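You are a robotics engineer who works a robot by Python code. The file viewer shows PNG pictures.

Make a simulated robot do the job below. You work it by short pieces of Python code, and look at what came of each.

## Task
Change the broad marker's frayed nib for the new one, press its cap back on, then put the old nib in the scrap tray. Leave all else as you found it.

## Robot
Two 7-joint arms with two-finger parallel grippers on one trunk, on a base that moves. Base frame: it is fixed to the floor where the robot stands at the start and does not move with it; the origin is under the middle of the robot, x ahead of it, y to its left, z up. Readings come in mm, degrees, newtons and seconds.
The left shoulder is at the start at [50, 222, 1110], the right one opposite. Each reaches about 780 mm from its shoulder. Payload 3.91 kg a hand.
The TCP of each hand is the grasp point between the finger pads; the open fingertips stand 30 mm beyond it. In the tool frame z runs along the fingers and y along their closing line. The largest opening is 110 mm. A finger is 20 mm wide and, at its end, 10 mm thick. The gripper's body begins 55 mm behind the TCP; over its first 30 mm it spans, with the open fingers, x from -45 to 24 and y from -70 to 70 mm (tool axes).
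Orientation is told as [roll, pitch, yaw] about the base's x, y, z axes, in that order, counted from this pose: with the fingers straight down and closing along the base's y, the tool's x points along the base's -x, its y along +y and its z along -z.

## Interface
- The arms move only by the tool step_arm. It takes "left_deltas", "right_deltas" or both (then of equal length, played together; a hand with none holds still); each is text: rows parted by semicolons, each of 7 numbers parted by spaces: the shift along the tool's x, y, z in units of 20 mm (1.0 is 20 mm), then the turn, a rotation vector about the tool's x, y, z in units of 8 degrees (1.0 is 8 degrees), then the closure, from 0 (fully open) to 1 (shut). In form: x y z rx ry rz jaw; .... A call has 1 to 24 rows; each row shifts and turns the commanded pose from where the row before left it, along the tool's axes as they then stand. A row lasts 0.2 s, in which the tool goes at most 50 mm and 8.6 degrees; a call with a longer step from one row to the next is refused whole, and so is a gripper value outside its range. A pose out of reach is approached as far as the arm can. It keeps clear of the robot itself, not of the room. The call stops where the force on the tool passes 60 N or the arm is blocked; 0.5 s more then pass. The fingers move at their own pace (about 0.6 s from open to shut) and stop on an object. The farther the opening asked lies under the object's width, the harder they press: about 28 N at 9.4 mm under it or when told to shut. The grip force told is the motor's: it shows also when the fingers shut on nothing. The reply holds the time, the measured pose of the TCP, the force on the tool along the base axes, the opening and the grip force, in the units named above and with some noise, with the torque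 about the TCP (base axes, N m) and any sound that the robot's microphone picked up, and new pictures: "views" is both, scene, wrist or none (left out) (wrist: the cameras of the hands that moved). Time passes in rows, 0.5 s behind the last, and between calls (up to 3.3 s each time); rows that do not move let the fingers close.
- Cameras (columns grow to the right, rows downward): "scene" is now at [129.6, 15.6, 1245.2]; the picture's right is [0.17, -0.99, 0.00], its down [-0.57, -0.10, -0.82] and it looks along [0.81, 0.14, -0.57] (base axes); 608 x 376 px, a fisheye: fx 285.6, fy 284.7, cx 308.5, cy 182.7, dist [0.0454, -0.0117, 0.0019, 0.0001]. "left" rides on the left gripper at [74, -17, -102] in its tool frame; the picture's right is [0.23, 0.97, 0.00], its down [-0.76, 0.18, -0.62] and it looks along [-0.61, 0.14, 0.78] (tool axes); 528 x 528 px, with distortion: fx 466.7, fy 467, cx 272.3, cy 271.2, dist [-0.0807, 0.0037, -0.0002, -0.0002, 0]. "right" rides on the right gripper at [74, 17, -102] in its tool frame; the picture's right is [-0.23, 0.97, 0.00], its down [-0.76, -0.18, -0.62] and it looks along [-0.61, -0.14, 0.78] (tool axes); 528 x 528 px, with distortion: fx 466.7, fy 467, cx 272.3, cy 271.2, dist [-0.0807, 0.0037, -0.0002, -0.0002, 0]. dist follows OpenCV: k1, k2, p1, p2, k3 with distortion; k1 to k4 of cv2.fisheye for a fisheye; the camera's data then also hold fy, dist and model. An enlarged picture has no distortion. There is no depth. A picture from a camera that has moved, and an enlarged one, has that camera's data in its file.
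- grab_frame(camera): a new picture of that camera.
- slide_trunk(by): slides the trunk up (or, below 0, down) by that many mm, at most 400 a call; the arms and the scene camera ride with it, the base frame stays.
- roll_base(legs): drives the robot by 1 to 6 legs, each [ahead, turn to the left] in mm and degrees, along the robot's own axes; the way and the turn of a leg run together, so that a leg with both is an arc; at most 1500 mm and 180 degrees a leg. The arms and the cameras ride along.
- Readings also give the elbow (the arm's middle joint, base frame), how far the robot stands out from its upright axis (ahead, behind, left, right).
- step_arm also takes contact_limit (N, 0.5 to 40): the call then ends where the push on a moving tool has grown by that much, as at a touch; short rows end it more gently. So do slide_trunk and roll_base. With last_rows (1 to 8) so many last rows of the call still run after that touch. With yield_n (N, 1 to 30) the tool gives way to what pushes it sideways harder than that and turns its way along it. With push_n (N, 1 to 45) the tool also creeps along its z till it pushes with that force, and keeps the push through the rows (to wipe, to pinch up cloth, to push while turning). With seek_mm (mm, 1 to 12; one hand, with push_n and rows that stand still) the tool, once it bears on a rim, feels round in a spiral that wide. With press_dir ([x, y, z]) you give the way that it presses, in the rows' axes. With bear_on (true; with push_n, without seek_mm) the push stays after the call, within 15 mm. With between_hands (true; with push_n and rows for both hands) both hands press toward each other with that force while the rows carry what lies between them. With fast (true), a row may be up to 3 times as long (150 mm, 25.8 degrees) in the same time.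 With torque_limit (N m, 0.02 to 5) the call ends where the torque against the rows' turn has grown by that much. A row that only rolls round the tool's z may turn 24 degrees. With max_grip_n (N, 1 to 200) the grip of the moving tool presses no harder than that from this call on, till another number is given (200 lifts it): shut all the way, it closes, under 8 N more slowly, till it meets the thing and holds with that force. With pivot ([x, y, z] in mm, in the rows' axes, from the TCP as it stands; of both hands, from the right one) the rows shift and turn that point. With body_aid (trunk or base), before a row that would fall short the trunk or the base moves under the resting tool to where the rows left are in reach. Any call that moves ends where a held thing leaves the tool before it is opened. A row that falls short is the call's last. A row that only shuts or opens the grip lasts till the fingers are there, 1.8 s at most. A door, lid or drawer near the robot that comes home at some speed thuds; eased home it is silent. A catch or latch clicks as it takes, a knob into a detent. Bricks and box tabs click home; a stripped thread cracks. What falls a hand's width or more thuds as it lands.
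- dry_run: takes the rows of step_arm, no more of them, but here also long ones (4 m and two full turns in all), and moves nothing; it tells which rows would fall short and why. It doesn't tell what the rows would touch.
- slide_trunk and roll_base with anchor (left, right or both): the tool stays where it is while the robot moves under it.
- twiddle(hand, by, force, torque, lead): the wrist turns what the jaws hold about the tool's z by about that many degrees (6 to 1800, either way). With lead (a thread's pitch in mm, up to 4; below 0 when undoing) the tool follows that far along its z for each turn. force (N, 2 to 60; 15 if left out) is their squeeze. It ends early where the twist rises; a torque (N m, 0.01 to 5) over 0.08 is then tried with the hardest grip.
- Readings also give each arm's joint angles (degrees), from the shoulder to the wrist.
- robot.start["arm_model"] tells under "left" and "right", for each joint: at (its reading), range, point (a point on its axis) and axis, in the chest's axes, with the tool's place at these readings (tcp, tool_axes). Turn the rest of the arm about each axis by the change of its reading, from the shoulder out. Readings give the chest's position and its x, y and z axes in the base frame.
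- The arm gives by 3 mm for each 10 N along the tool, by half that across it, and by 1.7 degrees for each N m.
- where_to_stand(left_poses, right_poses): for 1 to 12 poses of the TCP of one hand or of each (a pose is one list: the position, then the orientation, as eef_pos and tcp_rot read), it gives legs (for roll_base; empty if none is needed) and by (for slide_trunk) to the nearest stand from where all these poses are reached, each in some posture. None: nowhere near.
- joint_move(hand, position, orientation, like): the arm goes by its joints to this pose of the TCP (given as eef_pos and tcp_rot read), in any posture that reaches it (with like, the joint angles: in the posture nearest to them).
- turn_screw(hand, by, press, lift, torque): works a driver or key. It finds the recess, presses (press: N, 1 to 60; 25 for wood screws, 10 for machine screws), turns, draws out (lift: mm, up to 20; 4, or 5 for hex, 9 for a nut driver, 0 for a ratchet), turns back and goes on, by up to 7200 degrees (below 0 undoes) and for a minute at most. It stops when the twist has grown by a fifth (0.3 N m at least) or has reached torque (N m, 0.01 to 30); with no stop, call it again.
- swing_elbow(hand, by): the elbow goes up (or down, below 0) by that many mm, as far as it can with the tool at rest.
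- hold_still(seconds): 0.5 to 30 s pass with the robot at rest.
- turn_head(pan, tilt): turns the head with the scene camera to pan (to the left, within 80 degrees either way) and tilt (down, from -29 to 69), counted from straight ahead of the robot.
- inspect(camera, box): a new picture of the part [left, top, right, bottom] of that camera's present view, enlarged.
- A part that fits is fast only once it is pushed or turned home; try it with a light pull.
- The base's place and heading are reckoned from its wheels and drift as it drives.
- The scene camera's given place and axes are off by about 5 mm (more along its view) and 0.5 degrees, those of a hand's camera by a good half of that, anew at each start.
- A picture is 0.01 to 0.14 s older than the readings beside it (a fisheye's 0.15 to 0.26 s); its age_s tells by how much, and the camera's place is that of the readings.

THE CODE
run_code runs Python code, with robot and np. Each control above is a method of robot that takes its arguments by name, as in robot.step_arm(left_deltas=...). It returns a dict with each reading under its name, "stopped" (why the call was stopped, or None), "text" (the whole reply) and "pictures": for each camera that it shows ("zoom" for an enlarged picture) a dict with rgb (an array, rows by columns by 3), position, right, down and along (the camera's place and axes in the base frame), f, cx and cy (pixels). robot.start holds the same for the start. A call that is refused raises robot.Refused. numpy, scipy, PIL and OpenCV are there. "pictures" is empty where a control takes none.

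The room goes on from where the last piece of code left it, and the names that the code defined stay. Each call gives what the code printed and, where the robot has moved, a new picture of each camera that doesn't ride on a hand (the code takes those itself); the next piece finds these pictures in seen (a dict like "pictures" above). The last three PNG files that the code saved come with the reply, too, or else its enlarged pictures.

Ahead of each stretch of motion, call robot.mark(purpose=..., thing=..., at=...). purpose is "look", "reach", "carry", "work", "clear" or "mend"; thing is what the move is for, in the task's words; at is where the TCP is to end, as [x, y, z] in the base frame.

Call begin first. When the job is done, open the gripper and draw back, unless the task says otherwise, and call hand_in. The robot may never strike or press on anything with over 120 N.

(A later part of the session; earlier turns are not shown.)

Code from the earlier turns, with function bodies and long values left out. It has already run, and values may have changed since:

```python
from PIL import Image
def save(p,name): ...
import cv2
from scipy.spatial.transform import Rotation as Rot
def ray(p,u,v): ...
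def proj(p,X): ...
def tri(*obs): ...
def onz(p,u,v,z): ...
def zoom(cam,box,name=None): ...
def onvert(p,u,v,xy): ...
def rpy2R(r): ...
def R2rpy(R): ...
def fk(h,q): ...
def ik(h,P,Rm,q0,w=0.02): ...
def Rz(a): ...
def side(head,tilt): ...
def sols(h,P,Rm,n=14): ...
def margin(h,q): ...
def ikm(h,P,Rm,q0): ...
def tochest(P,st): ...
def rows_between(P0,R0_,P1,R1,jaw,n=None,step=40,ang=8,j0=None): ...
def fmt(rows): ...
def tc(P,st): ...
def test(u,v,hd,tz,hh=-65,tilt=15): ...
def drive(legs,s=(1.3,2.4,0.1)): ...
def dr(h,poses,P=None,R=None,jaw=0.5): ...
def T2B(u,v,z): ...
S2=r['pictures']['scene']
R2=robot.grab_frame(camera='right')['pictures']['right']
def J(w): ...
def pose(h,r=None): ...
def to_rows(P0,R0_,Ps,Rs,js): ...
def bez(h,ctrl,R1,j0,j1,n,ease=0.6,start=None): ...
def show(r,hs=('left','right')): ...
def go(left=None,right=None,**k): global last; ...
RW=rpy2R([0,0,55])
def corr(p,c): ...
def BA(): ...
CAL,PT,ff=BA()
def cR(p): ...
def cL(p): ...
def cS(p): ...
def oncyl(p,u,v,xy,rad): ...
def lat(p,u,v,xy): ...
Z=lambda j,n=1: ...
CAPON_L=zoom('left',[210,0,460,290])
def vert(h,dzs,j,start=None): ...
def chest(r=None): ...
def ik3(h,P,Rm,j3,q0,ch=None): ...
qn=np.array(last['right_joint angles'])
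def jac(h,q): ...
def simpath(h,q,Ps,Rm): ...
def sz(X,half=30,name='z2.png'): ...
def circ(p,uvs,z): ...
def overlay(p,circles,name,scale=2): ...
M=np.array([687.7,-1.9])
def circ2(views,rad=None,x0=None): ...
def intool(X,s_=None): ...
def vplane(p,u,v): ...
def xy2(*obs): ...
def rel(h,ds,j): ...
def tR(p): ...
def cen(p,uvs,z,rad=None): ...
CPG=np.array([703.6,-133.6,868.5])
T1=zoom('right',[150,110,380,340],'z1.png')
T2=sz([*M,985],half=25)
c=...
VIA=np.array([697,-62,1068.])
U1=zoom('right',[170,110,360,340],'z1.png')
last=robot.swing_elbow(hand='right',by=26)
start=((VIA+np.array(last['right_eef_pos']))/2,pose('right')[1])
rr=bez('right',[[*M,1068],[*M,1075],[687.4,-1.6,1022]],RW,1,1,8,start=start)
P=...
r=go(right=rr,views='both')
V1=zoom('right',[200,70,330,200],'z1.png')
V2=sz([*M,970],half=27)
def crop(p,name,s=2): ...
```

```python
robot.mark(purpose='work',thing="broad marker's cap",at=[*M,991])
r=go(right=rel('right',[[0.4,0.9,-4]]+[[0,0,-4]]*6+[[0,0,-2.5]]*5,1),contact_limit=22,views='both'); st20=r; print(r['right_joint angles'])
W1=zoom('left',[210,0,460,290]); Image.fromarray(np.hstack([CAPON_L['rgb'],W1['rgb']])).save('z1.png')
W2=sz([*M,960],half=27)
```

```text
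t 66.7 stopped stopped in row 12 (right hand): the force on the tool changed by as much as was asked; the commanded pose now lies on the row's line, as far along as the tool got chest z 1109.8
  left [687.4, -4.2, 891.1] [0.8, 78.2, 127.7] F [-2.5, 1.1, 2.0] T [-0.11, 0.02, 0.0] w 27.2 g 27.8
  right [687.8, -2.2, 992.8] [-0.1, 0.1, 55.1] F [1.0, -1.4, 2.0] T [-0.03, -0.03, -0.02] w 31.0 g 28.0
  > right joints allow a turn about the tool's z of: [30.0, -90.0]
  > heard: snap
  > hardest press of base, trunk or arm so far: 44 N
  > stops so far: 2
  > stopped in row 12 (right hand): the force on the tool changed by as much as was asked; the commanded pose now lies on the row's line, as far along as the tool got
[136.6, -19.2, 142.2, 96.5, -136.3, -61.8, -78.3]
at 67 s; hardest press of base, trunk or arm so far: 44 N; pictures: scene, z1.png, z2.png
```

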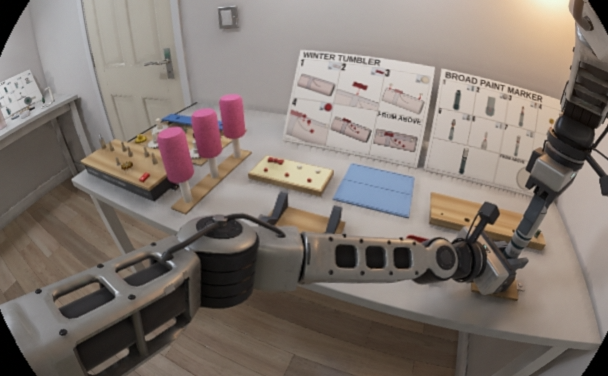

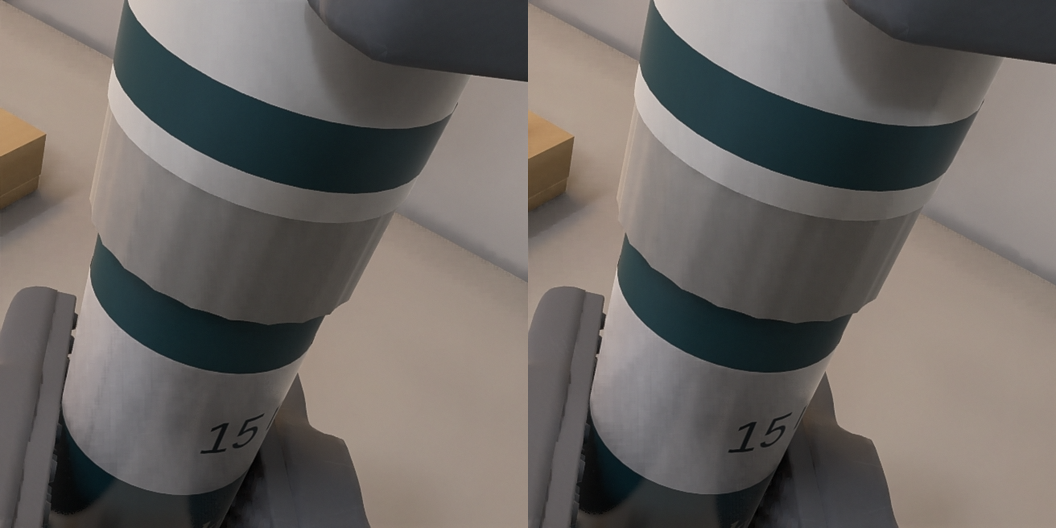

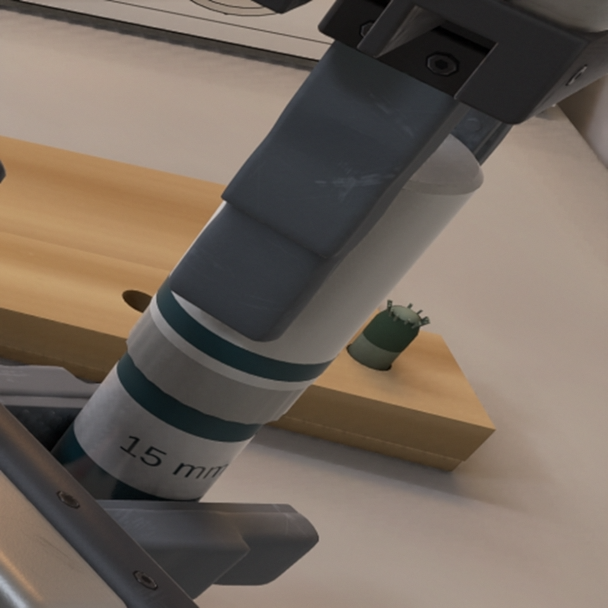

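```python
robot.mark(purpose='work',thing="broad marker's cap",at=[*M,994])
r=go(right=vert('right',[1.5,1.5],1)+Z(1,3),views='wrist'); print(r['right_joint angles'],r['left_joint angles'])
W1=zoom('left',[210,0,460,290]); Image.fromarray(np.hstack([CAPON_L['rgb'],W1['rgb']])).save('z1.png')
```

```text
t 67.8 stopped None chest z 1110.0
  left [687.5, -4.1, 891.4] [1.2, 78.1, 127.9] F [-3.1, 0.7, 4.1] T [-0.07, 0.01, 0.05] w 27.2 g 28.1
  right [688.0, -2.1, 993.1] [-0.1, 0.2, 55.1] F [1.1, -0.4, -4.8] T [0.0, -0.09, 0.0] w 31.0 g 27.7
  > left_mean force: [-2.71, 0.87, 3.82]
  > right_mean force: [1.39, -0.44, -5.06]
  > right joints allow a turn about the tool's z of: [30.0, -90.0]
  > hardest press of base, trunk or arm so far: 44 N
  > stops so far: 2
[136.6, -19.3, 142.2, 96.5, -136.3, -61.9, -78.3] [68.0, -13.1, -97.7, 59.0, 132.0, 1.9, 121.1]
at 68 s; hardest press of base, trunk or arm so far: 44 N; pictures: scene, z1.png
```

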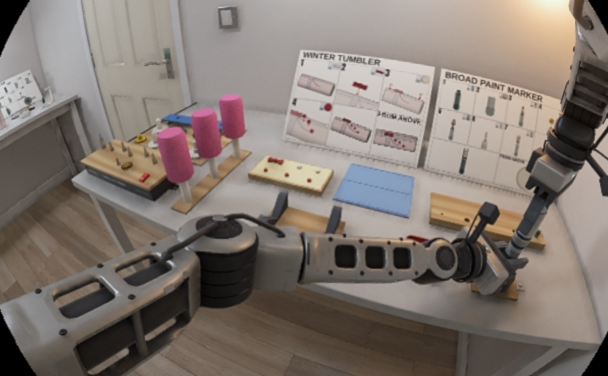

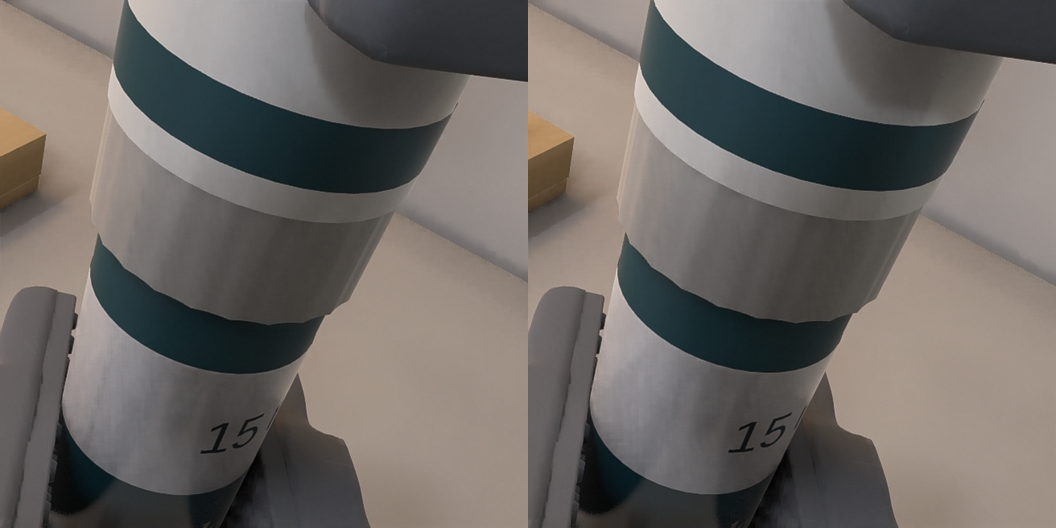

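```python
PL,RLn=pose('left'); PR,RRn=pose('right')
OG=np.array([841.0,-103.7,875.5])
r_rel=[[0,0,1.5/20,0,0,0,J(48)]]+Z(J(48),1); l_rel=Z(1,1)+Z(J(56),1)
up=rel('right',[[0,0,8],[0,0,18],[0,0,22]],J(48))
rr=up+bez('right',[[692,-6,1085],[*OG[:2],1085],[*OG[:2],960],OG],RW,J(48),J(28),14,start=(PR+[0,0,46.5],RRn))
ll=bez('left',[PL-130*RLn[:,2],PL-230*RLn[:,2]+[0,0,70]],RLn,J(56),J(56),17)
t=robot.dry_run(left_deltas=fmt(ll),right_deltas=fmt(rr))['text']; print(t)
print(simpath('left',last['left_joint angles'],np.linspace(PL,PL-230*RLn[:,2]+[0,0,70],30),RLn).round(0))
assert t.startswith('every')
robot.mark(purpose='clear',thing='broad marker',at=list(map(float,PR)))
r=go(left=l_rel,right=r_rel)
assert r['left_width']>50 and r['right_width']>44
robot.mark(purpose='reach',thing='old nib',at=list(map(float,OG)))
r=go(left=ll,right=rr,views='both'); st21=r; print(r['right_joint angles'],r['left_joint angles'])
X1=zoom('right',[195,110,335,250],'z1.png'); save(r['pictures']['left'],'l.png')
X2=sz([675,70,880],half=70)
```

```text
every row is in reach
[ 100.   30. -114.  120.  149.   17.  124.]
t 68.6 stopped None chest z 1110.0
  left [687.4, -3.0, 890.7] [1.2, 78.1, 127.9] F [0.0, 0.0, 0.0] T [0.03, -0.01, -0.03] w 56.1 g 0.0
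  right [688.0, -1.4, 992.8] [-0.1, 0.2, 55.1] F [0.5, 0.4, -0.5] T [-0.02, 0.04, 0.01] w 47.9 g 0.0
  > left joints allow a turn about the tool's z of: [350.0, -80.0]
  > right joints allow a turn about the tool's z of: [30.0, -90.0]
  > hardest press of base, trunk or arm so far: 44 N
  > stops so far: 2
t 72.5 stopped None chest z 1108.1
  left [553.2, 175.2, 1007.5] [1.1, 78.1, 127.9] F [0.2, 0.5, -0.1] T [-0.01, -0.01, -0.01] w 56.1 g 0.1
  right [839.0, -103.4, 876.1] [0.3, 0.1, 55.0] F [-0.9, 0.0, -0.2] T [-0.01, 0.01, 0.0] w 27.0 g 0.0
  > left joints allow a turn about the tool's z of: [350.0, -60.0]
  > right joints allow a turn about the tool's z of: [250.0, -100.0]
  > hardest press of base, trunk or arm so far: 44 N
  > stops so far: 2
[97.2, 8.5, 124.1, 39.9, -122.7, -74.6, -76.0] [101.7, 29.4, -115.3, 120.3, 146.7, 17.5, 127.1]
at 72 s; hardest press of base, trunk or arm so far: 44 N; pictures: scene, z1.png, l.png, z2.png
```

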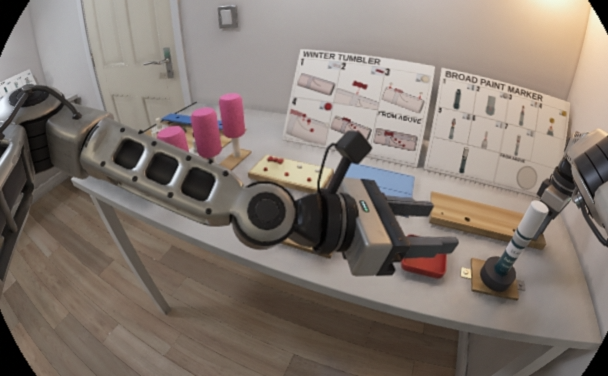

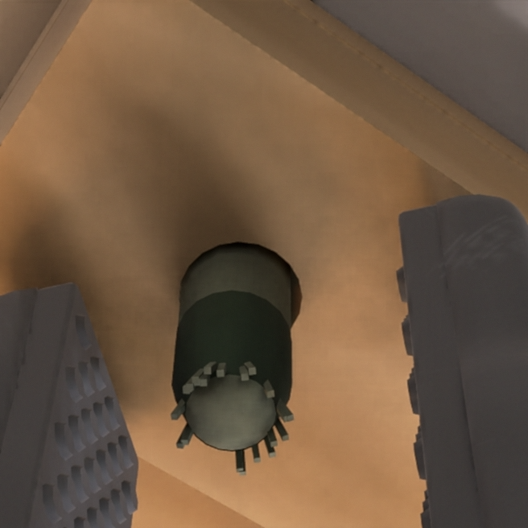

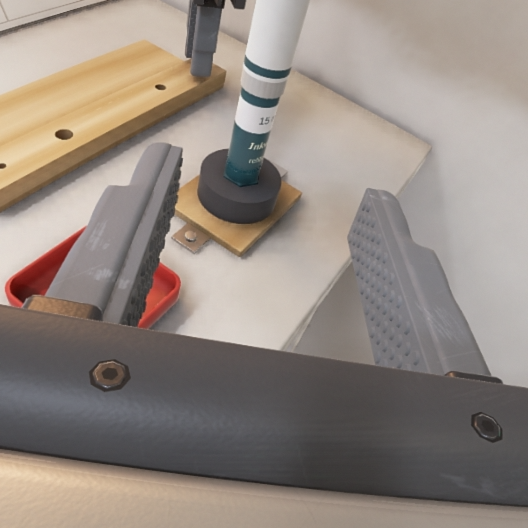

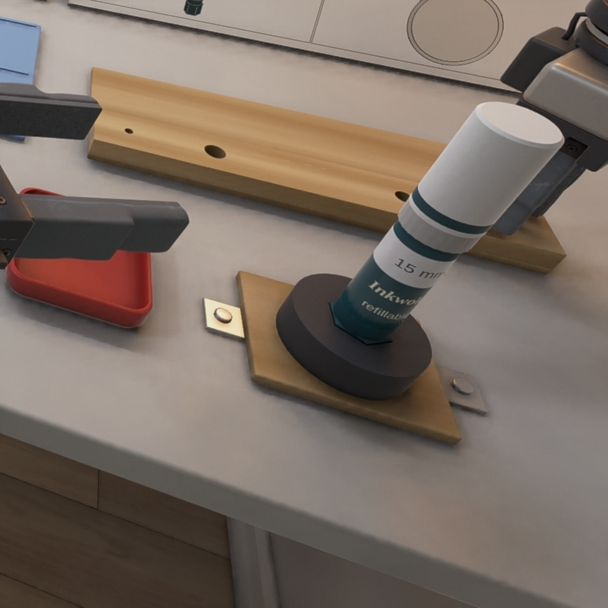

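```python
cn=circ(tR(X1),[(180,295),(190,266),(212,248),(240,243),(266,251),(286,272),(292,298)],36.5)[0]; print(cn)
print([onz(cS(S2),*uv,838) for uv in [(320,210),(360,211),(364,241),(318,240),(340,225)]],[onz(cR(R2),*uv,838) for uv in [(272,62),(357,64)]])
TR=np.array([671,137.])
c0,A0=chest(); b0=np.array([153,124.2,0])
q21=np.array(last['right_joint angles'])
for turn in (18,22,26,30):
  ch=(Rz(turn)@(c0-b0)+b0,Rz(turn)@A0)
  for yaw,tilt in [(55+turn,0),(20,30),(40,30),(30,35)]:
    RT=rpy2R([0,tilt,yaw]); P=np.r_[TR,828]-50*RT[:,2]
    print(turn,yaw,tilt,(P-190*RT[:,2]).round(0),[ik3('right',P,RT,j3,q21,ch)[0].round(0) for j3 in (112,125)])
```

```text
[ 1.96 -2.11  5.09]
[array([712.1, 194.3, 838. ]), array([722.1, 112.5, 838. ]), array([641.5, 103.1, 838. ]), array([631.5, 187.7, 838. ]), array([676.1, 150.6, 838. ])] [array([724.1, 112.9, 838. ]), array([714.5, 197. , 838. ])]
18 73 0 [ 671.  137. 1068.] [array([ 102.,  -36.,  112.,  108.,  -94.,  -73., -104.]), array([ 112.,  -31.,  125.,  108., -102.,  -63., -103.])]
18 20 30 [ 784.  178. 1036.] [array([  94.,  -18.,  112.,   72., -117.,  -97.,  -31.]), array([ 101.,  -14.,  125.,   72., -127.,  -91.,  -27.])]
18 40 30 [ 763.  214. 1036.] [array([  94.,  -23.,  112.,   73., -122.,  -93.,  -46.]), array([ 101.,  -20.,  125.,   73., -133.,  -86.,  -41.])]
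18 30 35 [ 790.  206. 1025.] [array([  92.,  -17.,  112.,   64., -122., -100.,  -35.]), array([  98.,  -14.,  125.,   64., -132.,  -95.,  -31.])]
22 77 0 [ 671.  137. 1068.] [array([ 102.,  -32.,  112.,  112.,  -94.,  -72., -111.]), array([ 113.,  -27.,  125.,  112., -102.,  -61., -110.])]
22 20 30 [ 784.  178. 1036.] [array([  95.,  -15.,  112.,   77., -117.,  -96.,  -34.]), array([ 103.,  -11.,  125.,   77., -128.,  -88.,  -30.])]
22 40 30 [ 763.  214. 1036.] [array([  95.,  -21.,  112.,   78., -122.,  -91.,  -49.]), array([ 103.,  -17.,  125.,   78., -133.,  -84.,  -43.])]
22 30 35 [ 790.  206. 1025.] [array([  93.,  -15.,  112.,   70., -122.,  -98.,  -38.]), array([ 100.,  -11.,  125.,   70., -133.,  -92.,  -33.])]
26 81 0 [ 671.  137. 1068.] [array([ 103.,  -28.,  112.,  115.,  -94.,  -71., -119.]), array([ 114.,  -22.,  125.,  115., -102.,  -59., -117.])]
26 20 30 [ 784.  178. 1036.] [array([  96.,  -12.,  112.,   81., -118.,  -94.,  -37.]), array([ 104.,   -7.,  125.,   81., -129.,  -86.,  -32.])]
26 40 30 [ 763.  214. 1036.] [array([  95.,  -18.,  112.,   82., -123.,  -89.,  -51.]), array([ 104.,  -13.,  125.,   82., -134.,  -81.,  -45.])]
26 30 35 [ 790.  206. 1025.] [array([  93.,  -12.,  112.,   75., -123.,  -97.,  -41.]), array([ 101.,   -8.,  125.,   75., -134.,  -90.,  -36.])]
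30 85 0 [ 671.  137. 1068.] [array([ 104.,  -23.,  112.,  118.,  -94.,  -70., -126.]), array([ 116.,  -17.,  125.,  118., -103.,  -56., -124.])]
30 20 30 [ 784.  178. 1036.] [array([  96.,   -8.,  112.,   85., -119.,  -92.,  -40.]), array([ 106.,   -3.,  125.,   85., -131.,  -83.,  -34.])]
30 40 30 [ 763.  214. 1036.] [array([  96.,  -14.,  112.,   86., -123.,  -87.,  -54.]), array([ 105.,   -9.,  125.,   86., -135.,  -79.,  -47.])]
30 30 35 [ 790.  206. 1025.] [array([  94.,   -8.,  112.,   79., -124.,  -95.,  -44.]), array([ 102.,   -4.,  125.,   79., -135.,  -87.,  -38.])]
at 72 s; hardest press of base, trunk or arm so far: 44 N; pictures: none, as the robot has not moved
```

```python
TR=np.array([677,149.5])
r=go(right=[[1.5/20,-2.0/20,0,0,0,0,J(20)]]+Z(1,1),max_grip_n=15)
assert 7<r['right_width']<11
robot.mark(purpose='carry',thing='old nib',at=[690,152,868])
r=go(right=vert('right',[3,7,12,20,20],1)); assert not r['stopped']
last=robot.roll_base(legs=[[0,26]]); show(last); print(last['right_joint angles'],last['robot x, y, heading'])
S22=last['pictures']['scene']
R22=robot.grab_frame(camera='right')['pictures']['right']; save(R22,'r.png')
L22=robot.grab_frame(camera='left')['pictures']['left']; save(L22,'l.png')
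```

```text
t 73.7 stopped None chest z 1108.1
  left [553.4, 175.1, 1007.2] [1.1, 78.1, 127.9] F [-0.1, -0.3, 0.1] T [-0.01, -0.01, -0.02] w 56.1 g 0.0
  right [840.3, -105.7, 876.0] [0.3, 0.3, 55.0] F [-0.9, -0.2, 0.7] T [-0.02, -0.04, 0.01] w 8.6 g 17.4
  > right joints allow a turn about the tool's z of: [250.0, -100.0]
  > hardest press of base, trunk or arm so far: 44 N
  > stops so far: 2
t 75.2 stopped None chest z 1108.1
  left [553.4, 175.1, 1007.1] [1.2, 78.1, 127.9] F [-0.2, 0.1, 0.1] T [0.01, -0.02, 0.03] w 56.1 g 0.0
  right [838.4, -105.0, 938.2] [0.4, 0.2, 55.1] F [-0.7, 0.0, 0.2] T [-0.03, 0.02, 0.0] w 8.6 g 17.1
  > right joints allow a turn about the tool's z of: [250.0, -100.0]
  > hardest press of base, trunk or arm so far: 44 N
  > stops so far: 2
t 77.1 stopped None chest z 1108.1
  left [490.8, 345.3, 1008.3] [1.4, 78.2, 154.0] F [0.8, 0.6, -0.7] T [0.0, 0.01, -0.01] w 56.1 g 0.1
  right [871.1, 217.2, 937.9] [0.3, 0.2, 81.0] F [0.0, 1.2, 0.1] T [0.0, 0.01, 0.01] w 8.6 g 17.6
  > hardest press of base, trunk or arm so far: 44 N
  > stops so far: 2
[102.9, 7.7, 119.8, 40.5, -122.7, -81.0, -76.5] [153.6, 127.1, 46.5]
at 77 s; hardest press of base, trunk or arm so far: 44 N; pictures: scene, r.png, l.png
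```

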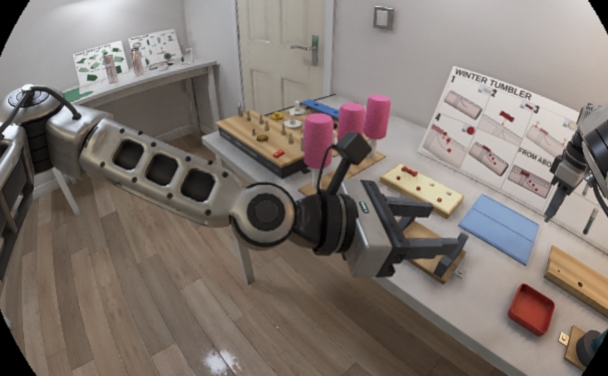

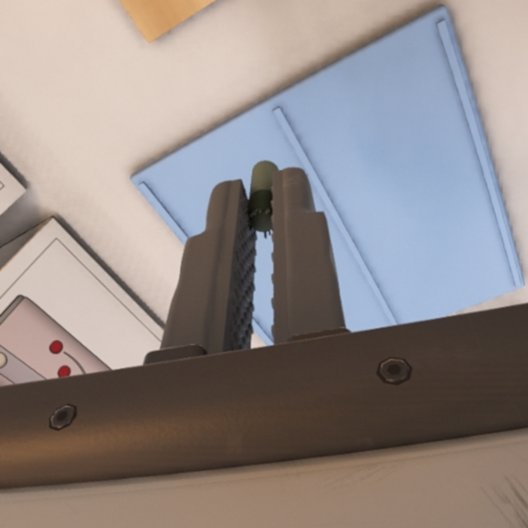

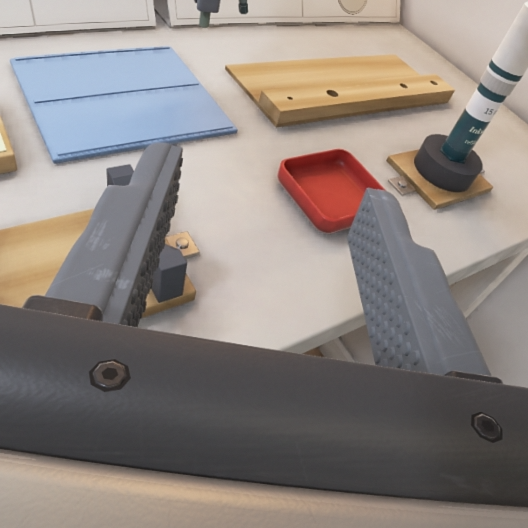

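```python
print(tri((cL(L22),401,184),(cS(S22),563.5,338)),PT['sL'],onz(cL(L22),401,184,823),onz(cL(L22),332,93,838.5),PT['big'],onz(cL(L22),332,183,837),onz(cS(S22),533,308,837))
TR2=onz(cL(L22),332,183,837)[:2]; assert np.linalg.norm(TR2-TR)<15
RT=rpy2R([0,33,10]); NBT=np.r_[(TR2+TR)/2-14*np.array([np.cos(.17),np.sin(.17)]),832]; PTT=NBT-50*RT[:,2]
rr=bez('right',[[PTT[0]+10,PTT[1]+5,945],PTT],RT,1,1,13)
t=robot.dry_run(right_deltas=fmt(rr))['text']; print(t,PTT); assert t.startswith('every')
P,R=pose('right'); q=np.array(last['right_joint angles'])
for row in rr:
    P=P+R@np.array(row[:3])*20; R=R@Rot.from_rotvec(np.radians(np.array(row[3:6])*8)).as_matrix(); q=ik3('right',P,R,100,q)[0]; print(q[1].round(),end=' '); assert q[1]>-17
robot.mark(purpose='carry',thing='old nib',at=list(map(float,PTT-[0,0,8])))
r=go(right=rr); print(r['right_joint angles']); assert not r['stopped']
r=go(right=vert('right',[-3,-3,-2,-2,-2,-2],1),contact_limit=2.5,views='both')
Y1=zoom('left',[255,90,415,250],'z0.png'); save(r['pictures']['right'],'r.png')
```

```text
(array([686. ,  55.4, 814. ]), [0.7, 0.7]) [679.85  59.72 822.81] [676.7  67.  823. ] [815.9  79.3 838.5] [819.98  74.83 838.46] [676.6 157.4 837. ] [674.7 147.7 837. ]
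every row is in reach [689.82 155.81 873.93]
3.0 1.0 -1.0 -4.0 -6.0 -8.0 -10.0 -12.0 -13.0 -14.0 -14.0 -13.0 -12.0 t 80.1 stopped None chest z 1107.8
  left [490.8, 345.4, 1008.4] [1.1, 78.0, 153.8] F [0.4, 0.2, -0.9] T [0.0, -0.03, 0.05] w 56.1 g 0.0
  right [690.0, 156.9, 873.9] [0.0, 33.1, 10.1] F [0.5, 0.0, -0.5] T [0.0, 0.04, -0.02] w 8.6 g 17.5
  > right joints allow a turn about the tool's z of: [200.0, -160.0]
  > hardest press of base, trunk or arm so far: 44 N
  > stops so far: 2
[98.7, -8.4, 117.6, 78.8, -120.0, -95.9, -26.2]
t 81.5 stopped stopped in row 4 (right hand): the force on the tool changed by as much as was asked; the commanded pose now lies on the row's line, as far along as the tool got chest z 1107.7
  left [490.8, 345.3, 1008.3] [1.2, 78.0, 153.9] F [-0.2, 0.0, 0.0] T [0.01, 0.01, 0.01] w 56.1 g 0.1
  right [689.7, 157.6, 867.2] [0.1, 33.0, 10.1] F [0.0, 0.1, 1.4] T [-0.01, 0.01, -0.02] w 8.6 g 17.7
  > right joints allow a turn about the tool's z of: [200.0, -160.0]
  > hardest press of base, trunk or arm so far: 44 N
  > stops so far: 2
  > stopped in row 4 (right hand): the force on the tool changed by as much as was asked; the commanded pose now lies on the row's line, as far along as the tool got
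at 82 s; hardest press of base, trunk or arm so far: 44 N; pictures: scene, z0.png, r.png
```

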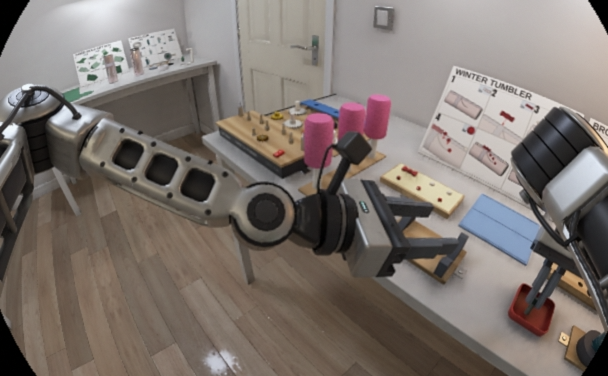

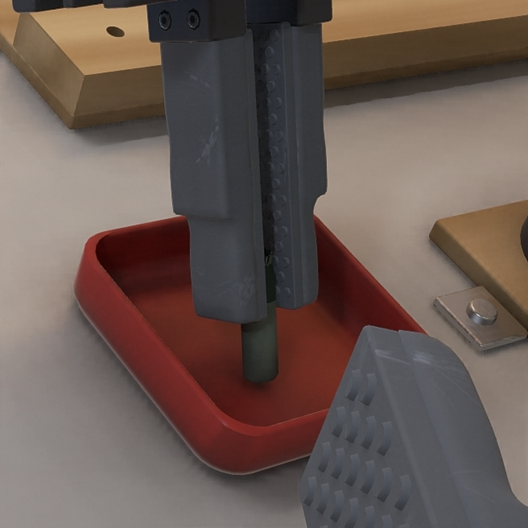

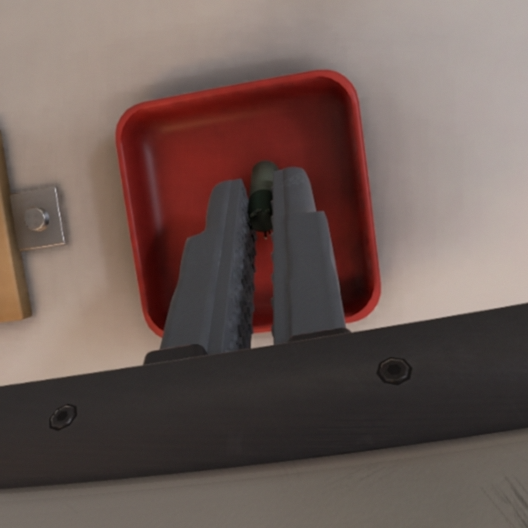

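```python
P,R=pose('right'); PE=P+[50,9,115]
robot.mark(purpose='clear',thing='old nib',at=list(map(float,PE)))
rr=bez('right',[P-50*R[:,2],PE],None,J(32),J(32),7)
for i,row in enumerate(rr): row[6]=J([32,32,45,60,75,80,80][i])
r=go(right=Z(J(32),2)+rr,max_grip_n=200,views='both'); print(r['right_joint angles'])
save(r['pictures']['right'],'r.png')
Y1=zoom('left',[255,110,395,250],'z0.png')
Y2=zoom('left',[328,0,528,215],'z1.png')
```

```text
t 83.9 stopped None chest z 1107.8
  left [490.7, 345.3, 1008.4] [1.1, 78.0, 153.8] F [-0.4, 0.4, 0.1] T [-0.02, -0.01, -0.02] w 56.1 g 0.1
  right [740.8, 166.0, 981.9] [-0.1, 32.9, 10.1] F [0.5, -0.4, 0.4] T [0.0, 0.01, 0.03] w 79.6 g 0.0
  > right joints allow a turn about the tool's z of: [190.0, -170.0]
  > hardest press of base, trunk or arm so far: 44 N
  > stops so far: 2
[106.0, -1.1, 111.2, 61.7, -125.3, -111.2, -20.2]
at 84 s; hardest press of base, trunk or arm so far: 44 N; pictures: scene, r.png, z0.png, z1.png
```

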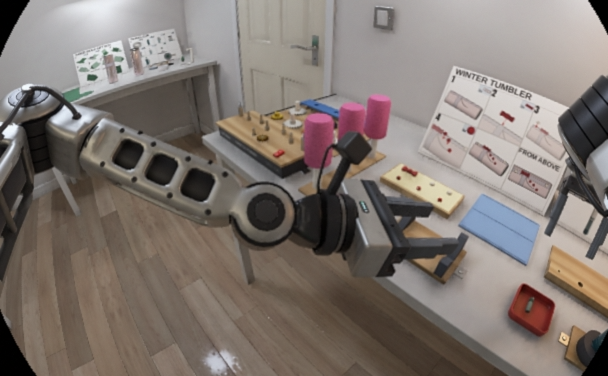

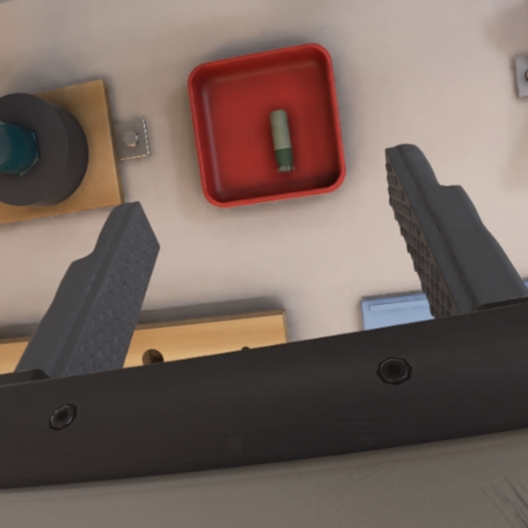

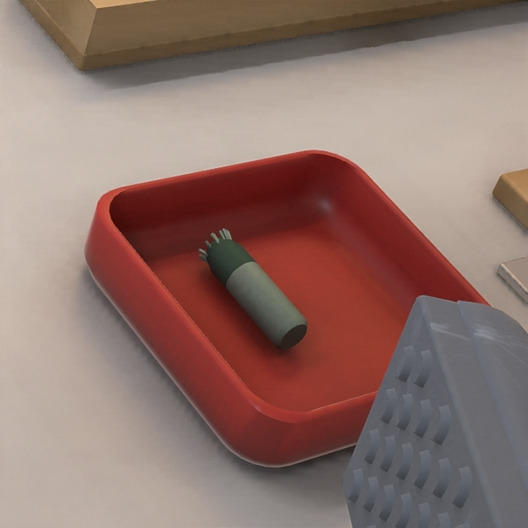

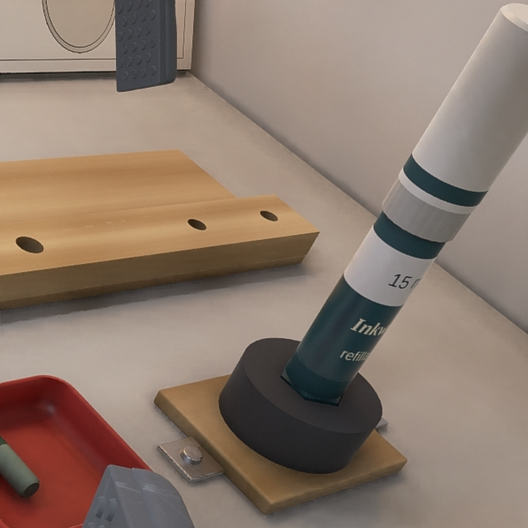

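Request:
hand_in()

```text
Handed in.
```

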